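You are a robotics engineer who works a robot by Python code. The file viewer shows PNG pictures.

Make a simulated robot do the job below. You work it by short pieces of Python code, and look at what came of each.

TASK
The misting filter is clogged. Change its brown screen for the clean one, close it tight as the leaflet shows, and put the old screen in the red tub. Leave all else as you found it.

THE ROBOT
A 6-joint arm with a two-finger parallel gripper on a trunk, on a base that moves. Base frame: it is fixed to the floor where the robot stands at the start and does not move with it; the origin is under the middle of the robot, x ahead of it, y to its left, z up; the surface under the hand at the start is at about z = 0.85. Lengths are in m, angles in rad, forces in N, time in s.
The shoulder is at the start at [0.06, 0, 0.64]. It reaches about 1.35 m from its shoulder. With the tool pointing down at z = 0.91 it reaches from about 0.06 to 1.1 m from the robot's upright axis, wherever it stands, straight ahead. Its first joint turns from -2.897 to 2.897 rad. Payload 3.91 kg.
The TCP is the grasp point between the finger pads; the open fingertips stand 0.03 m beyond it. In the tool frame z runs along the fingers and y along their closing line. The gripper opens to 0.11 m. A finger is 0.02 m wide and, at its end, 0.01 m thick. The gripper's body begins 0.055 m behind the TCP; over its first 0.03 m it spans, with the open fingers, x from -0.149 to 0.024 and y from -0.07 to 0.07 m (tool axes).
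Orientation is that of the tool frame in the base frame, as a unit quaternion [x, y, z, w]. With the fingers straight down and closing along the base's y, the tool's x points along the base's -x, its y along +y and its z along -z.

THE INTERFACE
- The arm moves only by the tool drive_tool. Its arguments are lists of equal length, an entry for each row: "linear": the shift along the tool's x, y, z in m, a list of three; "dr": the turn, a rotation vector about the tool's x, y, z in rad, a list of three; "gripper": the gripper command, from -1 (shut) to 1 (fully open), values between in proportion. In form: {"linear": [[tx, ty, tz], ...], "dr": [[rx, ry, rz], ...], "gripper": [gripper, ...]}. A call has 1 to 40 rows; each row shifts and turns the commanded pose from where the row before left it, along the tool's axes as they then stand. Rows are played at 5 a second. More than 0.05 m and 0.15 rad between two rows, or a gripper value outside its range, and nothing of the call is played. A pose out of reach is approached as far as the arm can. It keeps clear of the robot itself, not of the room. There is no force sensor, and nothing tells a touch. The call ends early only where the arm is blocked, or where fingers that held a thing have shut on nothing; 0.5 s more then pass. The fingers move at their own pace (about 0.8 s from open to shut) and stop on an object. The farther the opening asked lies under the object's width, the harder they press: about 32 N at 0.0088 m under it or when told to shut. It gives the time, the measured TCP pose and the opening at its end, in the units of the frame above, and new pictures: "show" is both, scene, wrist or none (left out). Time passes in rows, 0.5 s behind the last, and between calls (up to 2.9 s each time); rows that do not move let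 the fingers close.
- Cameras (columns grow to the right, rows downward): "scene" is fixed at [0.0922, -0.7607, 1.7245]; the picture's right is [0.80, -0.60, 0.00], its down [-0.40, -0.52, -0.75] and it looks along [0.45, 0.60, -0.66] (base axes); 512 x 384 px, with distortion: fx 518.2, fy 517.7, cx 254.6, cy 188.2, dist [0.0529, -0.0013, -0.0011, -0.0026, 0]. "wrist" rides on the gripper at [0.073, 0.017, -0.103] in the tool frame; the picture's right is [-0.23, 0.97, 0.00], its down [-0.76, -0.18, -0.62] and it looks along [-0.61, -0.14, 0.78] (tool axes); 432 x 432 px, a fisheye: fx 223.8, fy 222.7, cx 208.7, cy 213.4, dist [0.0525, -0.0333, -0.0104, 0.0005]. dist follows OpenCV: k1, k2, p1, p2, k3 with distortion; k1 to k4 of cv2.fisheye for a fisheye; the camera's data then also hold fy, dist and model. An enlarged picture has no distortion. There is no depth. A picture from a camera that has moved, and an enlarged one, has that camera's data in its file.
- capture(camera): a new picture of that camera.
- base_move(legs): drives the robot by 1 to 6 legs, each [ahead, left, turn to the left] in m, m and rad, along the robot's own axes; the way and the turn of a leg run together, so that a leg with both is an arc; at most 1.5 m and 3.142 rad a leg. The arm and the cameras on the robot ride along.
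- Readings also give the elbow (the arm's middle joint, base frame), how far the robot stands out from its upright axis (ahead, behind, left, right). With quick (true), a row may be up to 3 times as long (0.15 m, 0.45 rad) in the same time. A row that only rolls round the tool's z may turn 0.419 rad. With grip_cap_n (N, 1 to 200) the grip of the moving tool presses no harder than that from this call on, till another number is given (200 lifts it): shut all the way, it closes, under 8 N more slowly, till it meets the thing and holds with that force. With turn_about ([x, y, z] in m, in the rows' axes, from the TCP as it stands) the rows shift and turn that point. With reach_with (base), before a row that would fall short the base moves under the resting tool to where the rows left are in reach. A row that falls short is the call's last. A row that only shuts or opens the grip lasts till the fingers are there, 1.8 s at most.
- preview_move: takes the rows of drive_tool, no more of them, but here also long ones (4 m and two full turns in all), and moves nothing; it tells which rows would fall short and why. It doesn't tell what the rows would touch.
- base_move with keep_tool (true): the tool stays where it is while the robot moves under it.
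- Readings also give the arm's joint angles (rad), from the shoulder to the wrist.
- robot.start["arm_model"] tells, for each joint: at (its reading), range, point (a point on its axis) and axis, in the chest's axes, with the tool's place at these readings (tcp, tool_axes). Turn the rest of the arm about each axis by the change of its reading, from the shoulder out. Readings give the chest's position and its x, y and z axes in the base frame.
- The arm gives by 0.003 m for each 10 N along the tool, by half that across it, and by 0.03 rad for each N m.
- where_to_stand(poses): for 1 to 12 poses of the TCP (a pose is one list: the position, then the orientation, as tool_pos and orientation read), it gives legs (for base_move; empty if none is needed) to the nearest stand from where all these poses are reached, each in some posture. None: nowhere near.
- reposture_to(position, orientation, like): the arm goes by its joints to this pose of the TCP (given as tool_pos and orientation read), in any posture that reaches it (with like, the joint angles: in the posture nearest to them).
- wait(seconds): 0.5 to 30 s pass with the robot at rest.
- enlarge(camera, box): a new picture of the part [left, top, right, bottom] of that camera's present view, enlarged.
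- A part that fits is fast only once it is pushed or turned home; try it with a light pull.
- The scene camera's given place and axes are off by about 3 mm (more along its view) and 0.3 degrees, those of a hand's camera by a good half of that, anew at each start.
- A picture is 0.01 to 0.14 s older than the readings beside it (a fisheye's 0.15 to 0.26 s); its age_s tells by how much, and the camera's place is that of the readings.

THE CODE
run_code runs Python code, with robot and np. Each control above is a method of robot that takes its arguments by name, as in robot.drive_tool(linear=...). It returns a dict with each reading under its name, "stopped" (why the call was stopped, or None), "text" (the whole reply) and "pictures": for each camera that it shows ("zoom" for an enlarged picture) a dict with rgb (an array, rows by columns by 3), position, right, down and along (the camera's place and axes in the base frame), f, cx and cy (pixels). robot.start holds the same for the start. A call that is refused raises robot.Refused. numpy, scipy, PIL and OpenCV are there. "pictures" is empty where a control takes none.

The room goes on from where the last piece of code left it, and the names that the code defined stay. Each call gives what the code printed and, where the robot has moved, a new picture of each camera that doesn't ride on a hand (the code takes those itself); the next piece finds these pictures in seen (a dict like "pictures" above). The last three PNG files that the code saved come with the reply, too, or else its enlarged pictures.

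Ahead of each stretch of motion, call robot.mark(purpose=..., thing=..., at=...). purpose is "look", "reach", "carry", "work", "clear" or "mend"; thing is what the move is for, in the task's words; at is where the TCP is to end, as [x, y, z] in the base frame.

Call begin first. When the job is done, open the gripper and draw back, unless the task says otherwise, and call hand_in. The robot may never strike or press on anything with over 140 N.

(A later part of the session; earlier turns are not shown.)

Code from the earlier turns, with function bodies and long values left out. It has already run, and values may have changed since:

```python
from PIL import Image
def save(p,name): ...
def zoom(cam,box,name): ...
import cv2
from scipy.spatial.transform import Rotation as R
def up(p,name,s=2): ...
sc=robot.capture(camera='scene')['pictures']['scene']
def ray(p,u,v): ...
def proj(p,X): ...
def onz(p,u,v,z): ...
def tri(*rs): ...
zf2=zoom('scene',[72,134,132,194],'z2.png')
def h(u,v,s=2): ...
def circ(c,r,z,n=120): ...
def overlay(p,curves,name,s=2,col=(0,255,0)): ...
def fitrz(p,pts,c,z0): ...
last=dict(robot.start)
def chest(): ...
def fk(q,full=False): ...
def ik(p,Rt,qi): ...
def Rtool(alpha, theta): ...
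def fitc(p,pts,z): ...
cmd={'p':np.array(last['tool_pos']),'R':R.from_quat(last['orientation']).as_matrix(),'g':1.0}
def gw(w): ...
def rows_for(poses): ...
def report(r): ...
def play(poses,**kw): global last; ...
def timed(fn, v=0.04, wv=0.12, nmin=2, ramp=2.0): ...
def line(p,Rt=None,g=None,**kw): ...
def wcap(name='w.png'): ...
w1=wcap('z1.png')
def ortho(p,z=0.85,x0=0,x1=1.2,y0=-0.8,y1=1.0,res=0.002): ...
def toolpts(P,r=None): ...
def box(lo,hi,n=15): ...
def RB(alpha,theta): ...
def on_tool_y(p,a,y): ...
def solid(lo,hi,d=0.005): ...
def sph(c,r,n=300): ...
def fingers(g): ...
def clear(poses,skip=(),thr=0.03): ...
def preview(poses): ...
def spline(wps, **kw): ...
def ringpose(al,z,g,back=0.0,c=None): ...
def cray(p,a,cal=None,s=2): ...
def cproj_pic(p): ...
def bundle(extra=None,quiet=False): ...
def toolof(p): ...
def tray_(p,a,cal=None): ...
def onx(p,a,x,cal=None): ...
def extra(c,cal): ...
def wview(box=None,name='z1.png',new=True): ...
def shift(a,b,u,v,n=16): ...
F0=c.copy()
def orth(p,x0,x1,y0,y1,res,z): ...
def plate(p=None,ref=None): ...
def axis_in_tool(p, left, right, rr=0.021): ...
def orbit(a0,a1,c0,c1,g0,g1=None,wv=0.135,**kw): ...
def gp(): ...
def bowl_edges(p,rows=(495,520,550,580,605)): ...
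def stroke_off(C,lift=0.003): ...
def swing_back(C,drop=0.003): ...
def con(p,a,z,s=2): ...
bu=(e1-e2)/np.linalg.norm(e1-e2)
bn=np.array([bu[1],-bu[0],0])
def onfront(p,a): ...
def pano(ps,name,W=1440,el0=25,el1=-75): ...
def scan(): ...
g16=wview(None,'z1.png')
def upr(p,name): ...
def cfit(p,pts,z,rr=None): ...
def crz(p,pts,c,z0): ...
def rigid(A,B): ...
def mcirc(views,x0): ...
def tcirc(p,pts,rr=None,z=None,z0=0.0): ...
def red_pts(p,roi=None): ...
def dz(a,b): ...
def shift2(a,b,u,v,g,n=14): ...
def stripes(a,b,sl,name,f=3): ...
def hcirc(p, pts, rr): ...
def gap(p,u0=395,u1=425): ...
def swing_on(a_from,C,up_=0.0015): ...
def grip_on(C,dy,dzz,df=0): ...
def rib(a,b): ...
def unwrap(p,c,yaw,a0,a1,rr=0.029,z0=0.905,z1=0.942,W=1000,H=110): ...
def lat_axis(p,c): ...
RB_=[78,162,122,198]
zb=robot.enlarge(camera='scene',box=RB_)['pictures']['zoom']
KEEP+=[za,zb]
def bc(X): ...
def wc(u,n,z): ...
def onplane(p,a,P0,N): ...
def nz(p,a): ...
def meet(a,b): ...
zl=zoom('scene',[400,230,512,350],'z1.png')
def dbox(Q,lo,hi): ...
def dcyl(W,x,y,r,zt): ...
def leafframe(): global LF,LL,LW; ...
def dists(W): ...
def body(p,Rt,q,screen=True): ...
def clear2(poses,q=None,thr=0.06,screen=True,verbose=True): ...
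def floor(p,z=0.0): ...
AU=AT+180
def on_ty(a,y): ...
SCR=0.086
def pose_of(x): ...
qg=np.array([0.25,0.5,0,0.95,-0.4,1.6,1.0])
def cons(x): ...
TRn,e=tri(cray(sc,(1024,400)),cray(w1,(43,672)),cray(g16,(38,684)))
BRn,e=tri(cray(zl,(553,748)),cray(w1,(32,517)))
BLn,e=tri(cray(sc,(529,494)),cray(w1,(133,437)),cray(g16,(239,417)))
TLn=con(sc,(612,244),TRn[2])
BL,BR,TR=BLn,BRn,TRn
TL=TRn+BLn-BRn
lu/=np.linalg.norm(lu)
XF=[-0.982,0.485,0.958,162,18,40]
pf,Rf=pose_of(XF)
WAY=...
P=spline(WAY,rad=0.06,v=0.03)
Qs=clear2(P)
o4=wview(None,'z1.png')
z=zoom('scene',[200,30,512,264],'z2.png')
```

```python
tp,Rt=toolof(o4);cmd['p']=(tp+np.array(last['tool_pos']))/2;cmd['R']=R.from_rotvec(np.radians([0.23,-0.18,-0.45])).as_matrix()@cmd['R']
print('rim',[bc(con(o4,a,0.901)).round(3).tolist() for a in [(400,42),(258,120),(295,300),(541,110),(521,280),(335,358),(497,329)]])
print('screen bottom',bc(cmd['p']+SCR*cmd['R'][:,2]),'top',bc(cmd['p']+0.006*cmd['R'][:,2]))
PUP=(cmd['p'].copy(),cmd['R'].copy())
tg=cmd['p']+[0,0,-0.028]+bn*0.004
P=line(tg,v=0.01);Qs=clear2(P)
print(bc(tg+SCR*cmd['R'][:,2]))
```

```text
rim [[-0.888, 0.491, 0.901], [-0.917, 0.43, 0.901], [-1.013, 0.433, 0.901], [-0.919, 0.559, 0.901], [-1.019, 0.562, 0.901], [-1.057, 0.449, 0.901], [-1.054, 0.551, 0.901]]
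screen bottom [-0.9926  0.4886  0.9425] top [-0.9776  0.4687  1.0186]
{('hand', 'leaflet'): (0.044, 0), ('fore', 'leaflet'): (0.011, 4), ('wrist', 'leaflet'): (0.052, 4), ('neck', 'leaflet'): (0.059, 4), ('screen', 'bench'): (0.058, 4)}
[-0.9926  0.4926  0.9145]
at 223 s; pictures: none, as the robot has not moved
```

```python
tg=cmd['p']+[0,0,-0.027]+bn*0.013+bu*0.008
P=line(tg,v=0.01);Qs=clear2(P)
robot.mark(purpose='carry',thing='brown screen (into the red tub)',at=tg.tolist())
r=play(P)
robot.mark(purpose='clear',thing='brown screen',at=PUP[0].tolist())
r=play([(tg,cmd['R'],gw(0.045))]*2+line(PUP[0]+[0,0,0.004]+bn*0.005,g=gw(0.045),v=0.016)[0:0])
cmd['g']=gw(0.045)
r=play(line(PUP[0]+[0,0,0.004]+bn*0.005+bu*0.008,v=0.016))
o5=wview(None,'z1.png');o5z=wview([110,10,290,190],'z2.png',False)
```

```text
{('hand', 'leaflet'): (0.044, 0), ('fore', 'leaflet'): (0.011, 5), ('wrist', 'leaflet'): (0.06, 5), ('screen', 'bench'): (0.059, 5)}
t 224.4 stopped None pos [0.9576, -0.3185, 0.9981] err mm [0.7 0.5 0.8] rot err deg [-0.16  0.09 -0.12] w 0.0255 q [0.342, 0.524, 0.0, 1.009, 0.009, 1.288, 0.679]
t 225.2 stopped None pos [0.9572, -0.3185, 0.9982] err mm [0.3 0.5 0.9] rot err deg [-0.    0.14 -0.1 ] w 0.0449 q [0.342, 0.524, 0.0, 1.009, 0.01, 1.29, 0.679]
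t 226.8 stopped None pos [0.9487, -0.3198, 1.0277] err mm [-0.7  1.9 -0.6] rot err deg [-0.04  0.04 -0.2 ] w 0.0449 q [0.349, 0.522, 0.0, 0.955, 0.012, 1.346, 0.674]
view 76 true-cmd mm [0.4 0.9 0.5] [-0.07  0.09 -0.14]
at 227 s; pictures: scene, z1.png, z2.png
```

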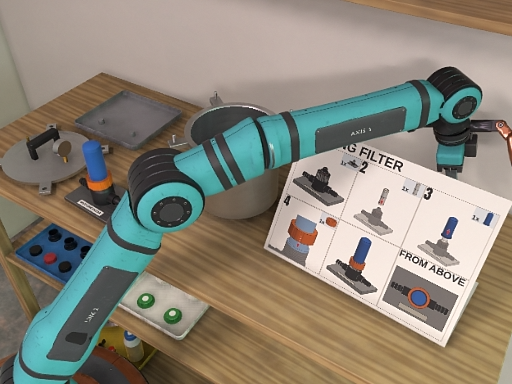

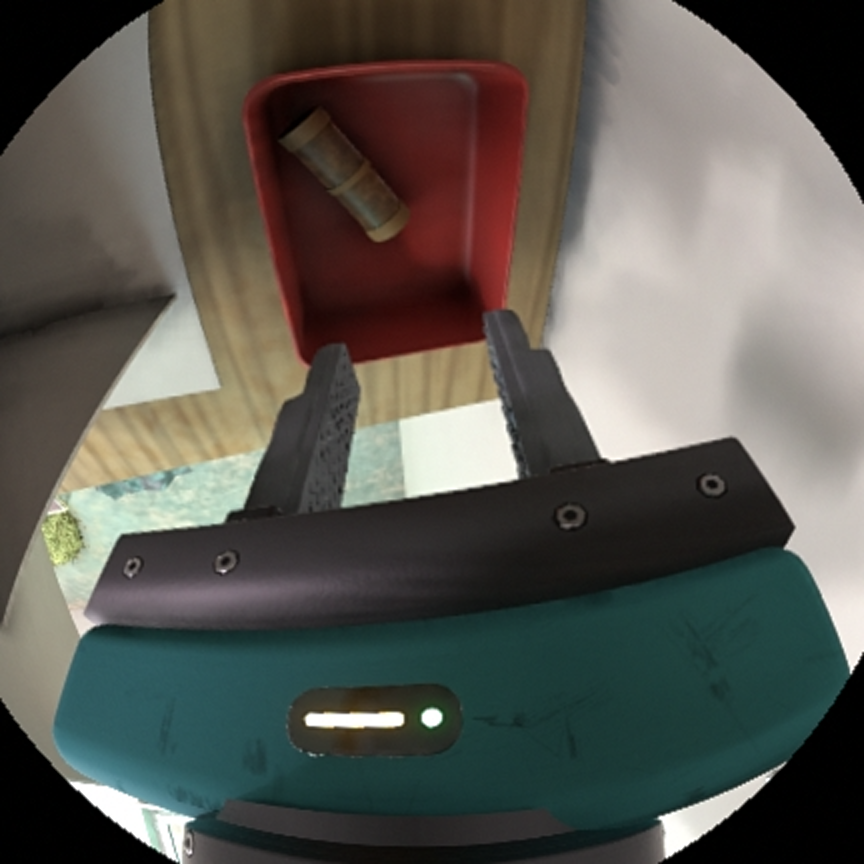

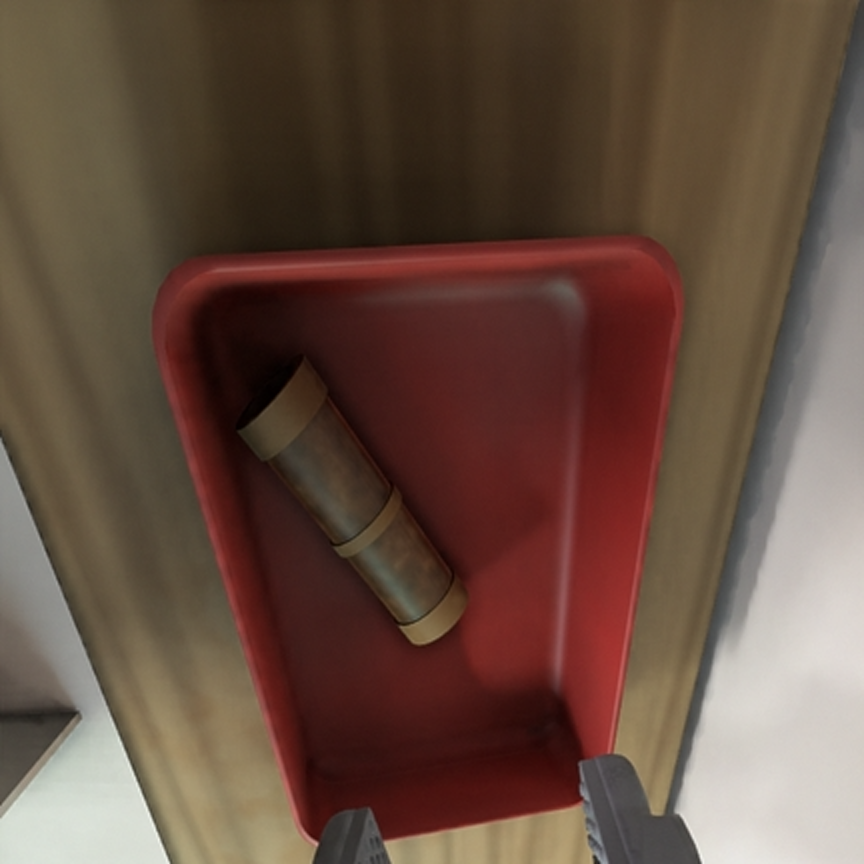

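```python
def RL(az,th,roll): return RB(az,th)@R.from_rotvec([0,0,np.radians(roll)]).as_matrix()
def bywrist(u,n,z,Rt,g): return (wc(u,n,z)+0.205*Rt[:,2],Rt,g)
print(bc(cmd['p']-0.205*cmd['R'][:,2]))
g_=gw(0.045)
WAY=[bywrist(-0.87,0.37,1.275,RL(185,38,72),g_),bywrist(-0.81,0.29,1.28,RL(197,75,88),g_),bywrist(-0.70,0.10,1.28,RL(197,80,88),gw(0.06)),bywrist(-0.62,0.0,1.28,RL(197,70,88),1.0)]
P=spline(WAY,rad=0.04,v=0.03,wv=0.11);Qs=clear2(P,screen=False);print(len(P),Qs[::4]);preview(P)
```

```text
[-0.9302  0.4214  1.2231]
{('hand', 'leaflet'): (0.036, 2), ('fore', 'leaflet'): (0.04, 0), ('wrist', 'shelf'): (0.032, 5), ('fore', 'shelf'): (0.049, 4), ('neck', 'shelf'): (0.048, 5), ('hand', 'shelf'): (0.042, 11)}
24 [[ 0.3459  0.5149  0.      0.9591  0.0283  1.3305  0.6815]
 [ 0.3333  0.374   0.      1.092   0.2965  1.0725  0.763 ]
 [ 0.3398  0.2432  0.      1.2584  0.7432  0.805   0.5792]
 [ 0.3465  0.0747  0.      1.4784  1.1714  0.6845  0.2876]
 [ 0.3828 -0.1237  0.      1.6892  1.2718  0.7015  0.1953]
 [ 0.4099 -0.3103  0.      1.8482  1.1305  0.7614  0.3115]]
every row is in reach
at 227 s; pictures: scene
```

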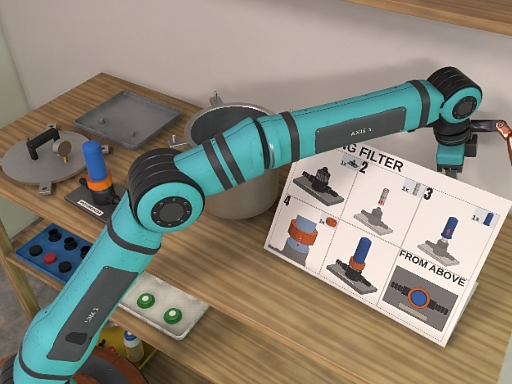

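```python
robot.mark(purpose='clear',thing='brown screen in the red tub',at=P[-1][0].tolist())
r=play(P)
fin=robot.capture(camera='scene')['pictures']['scene']
Image.fromarray(cv2.resize(((fin['rgb'].astype(int)+sc['rgb'])//2).astype(np.uint8),None,fx=2,fy=2,interpolation=cv2.INTER_CUBIC)).save('z1.png')
zfin=zoom('scene',[58,132,150,226],'z2.png');up(zfin,'z2.png');PL=plate(zfin)
zc_=robot.enlarge(camera='scene',box=RB_)['pictures']['zoom'];KEEP.append(zc_)
Image.fromarray(np.vstack([unwrap(zf2,F0,0,200,320,H=220),unwrap(zb,F0+PL[:2],np.degrees(PL[2]),200,320,H=220),unwrap(zc_,F0+PL[:2],np.degrees(PL[2]),200,320,H=220)])).save('z3.png')
print([shift(sc,fin,*uv,n=12) for uv in [(545,490),(880,660),(350,290),(90,375),(160,245)]])
```

```text
t 232.0 stopped None pos [0.573, -0.091, 1.2118] err mm [0.5 2.1 1.9] rot err deg [-0.12  0.13  0.  ] w 0.1075 q [0.424, -0.394, 0.0, 1.906, 1.014, 0.817, 0.408]
plate shift mm [-8.17 -7.82] turn deg 2.0 rms 0.146 axis [0.3726 0.2325]
[(array([0.03, 0.  ]), 0.997), (array([-0.01, -0.07]), 0.998), None, (array([-0.09, -0.01]), 0.976), None]
at 232 s; pictures: scene, z1.png, z2.png, z3.png
```

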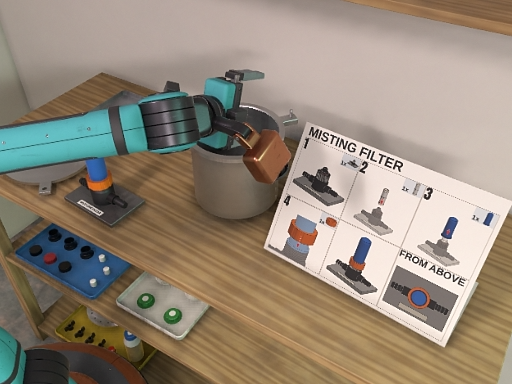

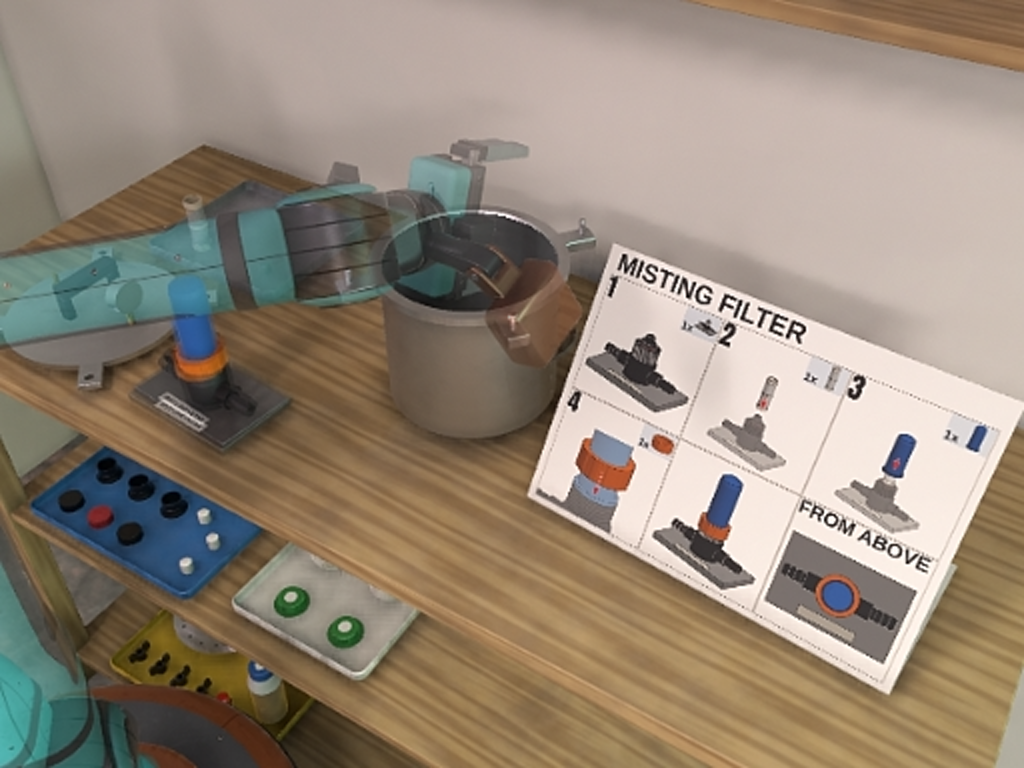

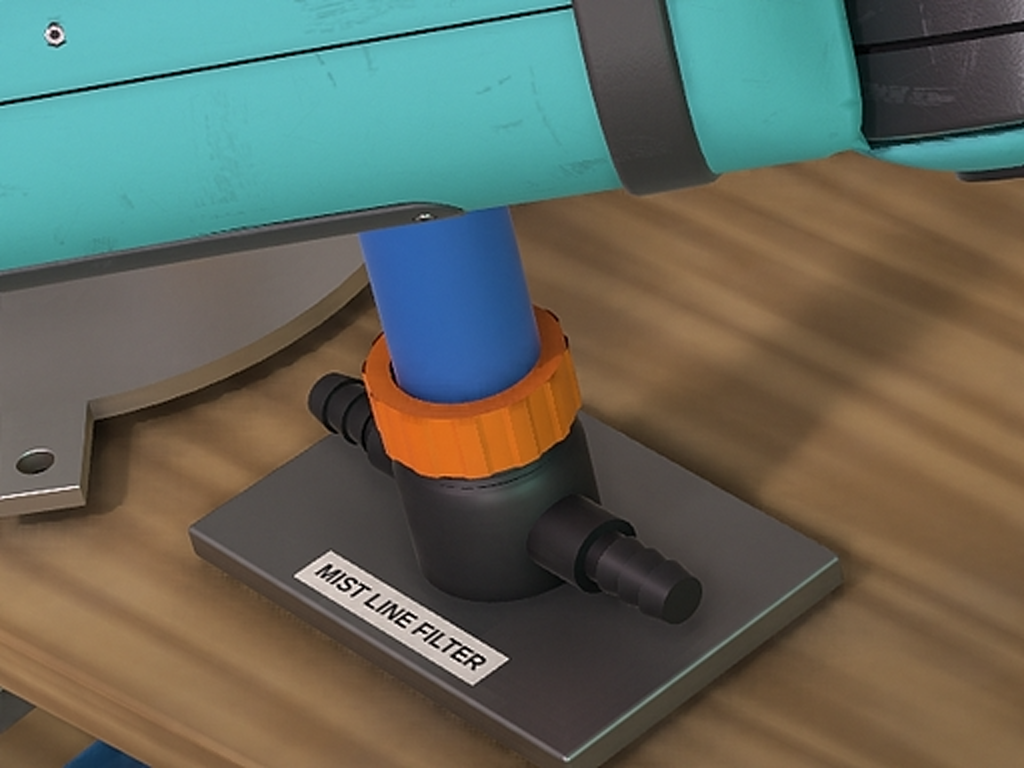

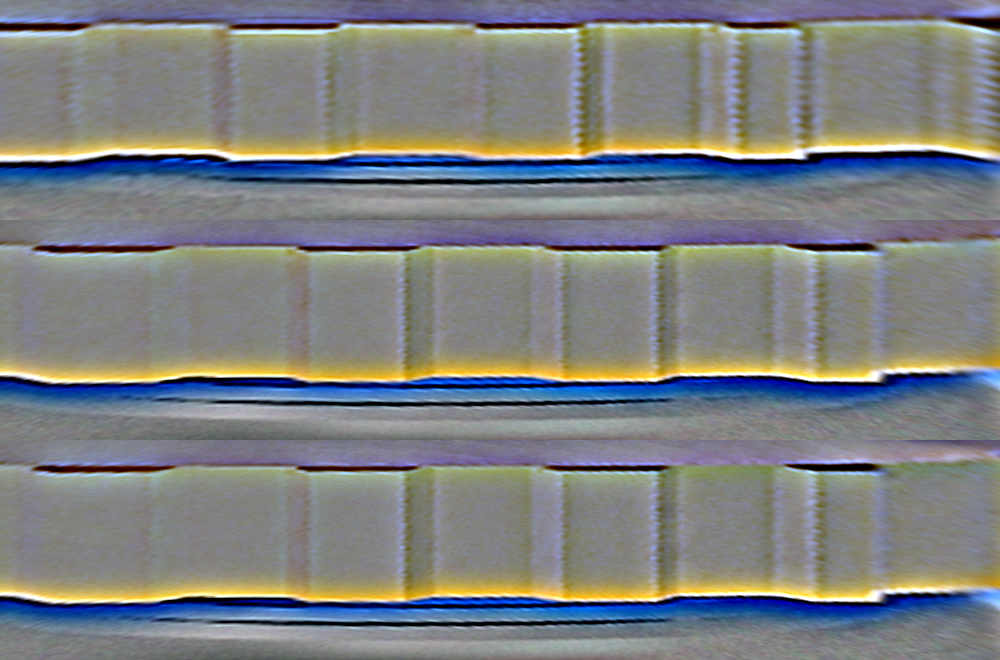

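Request:
hand_in()

```text
Handed in.
```

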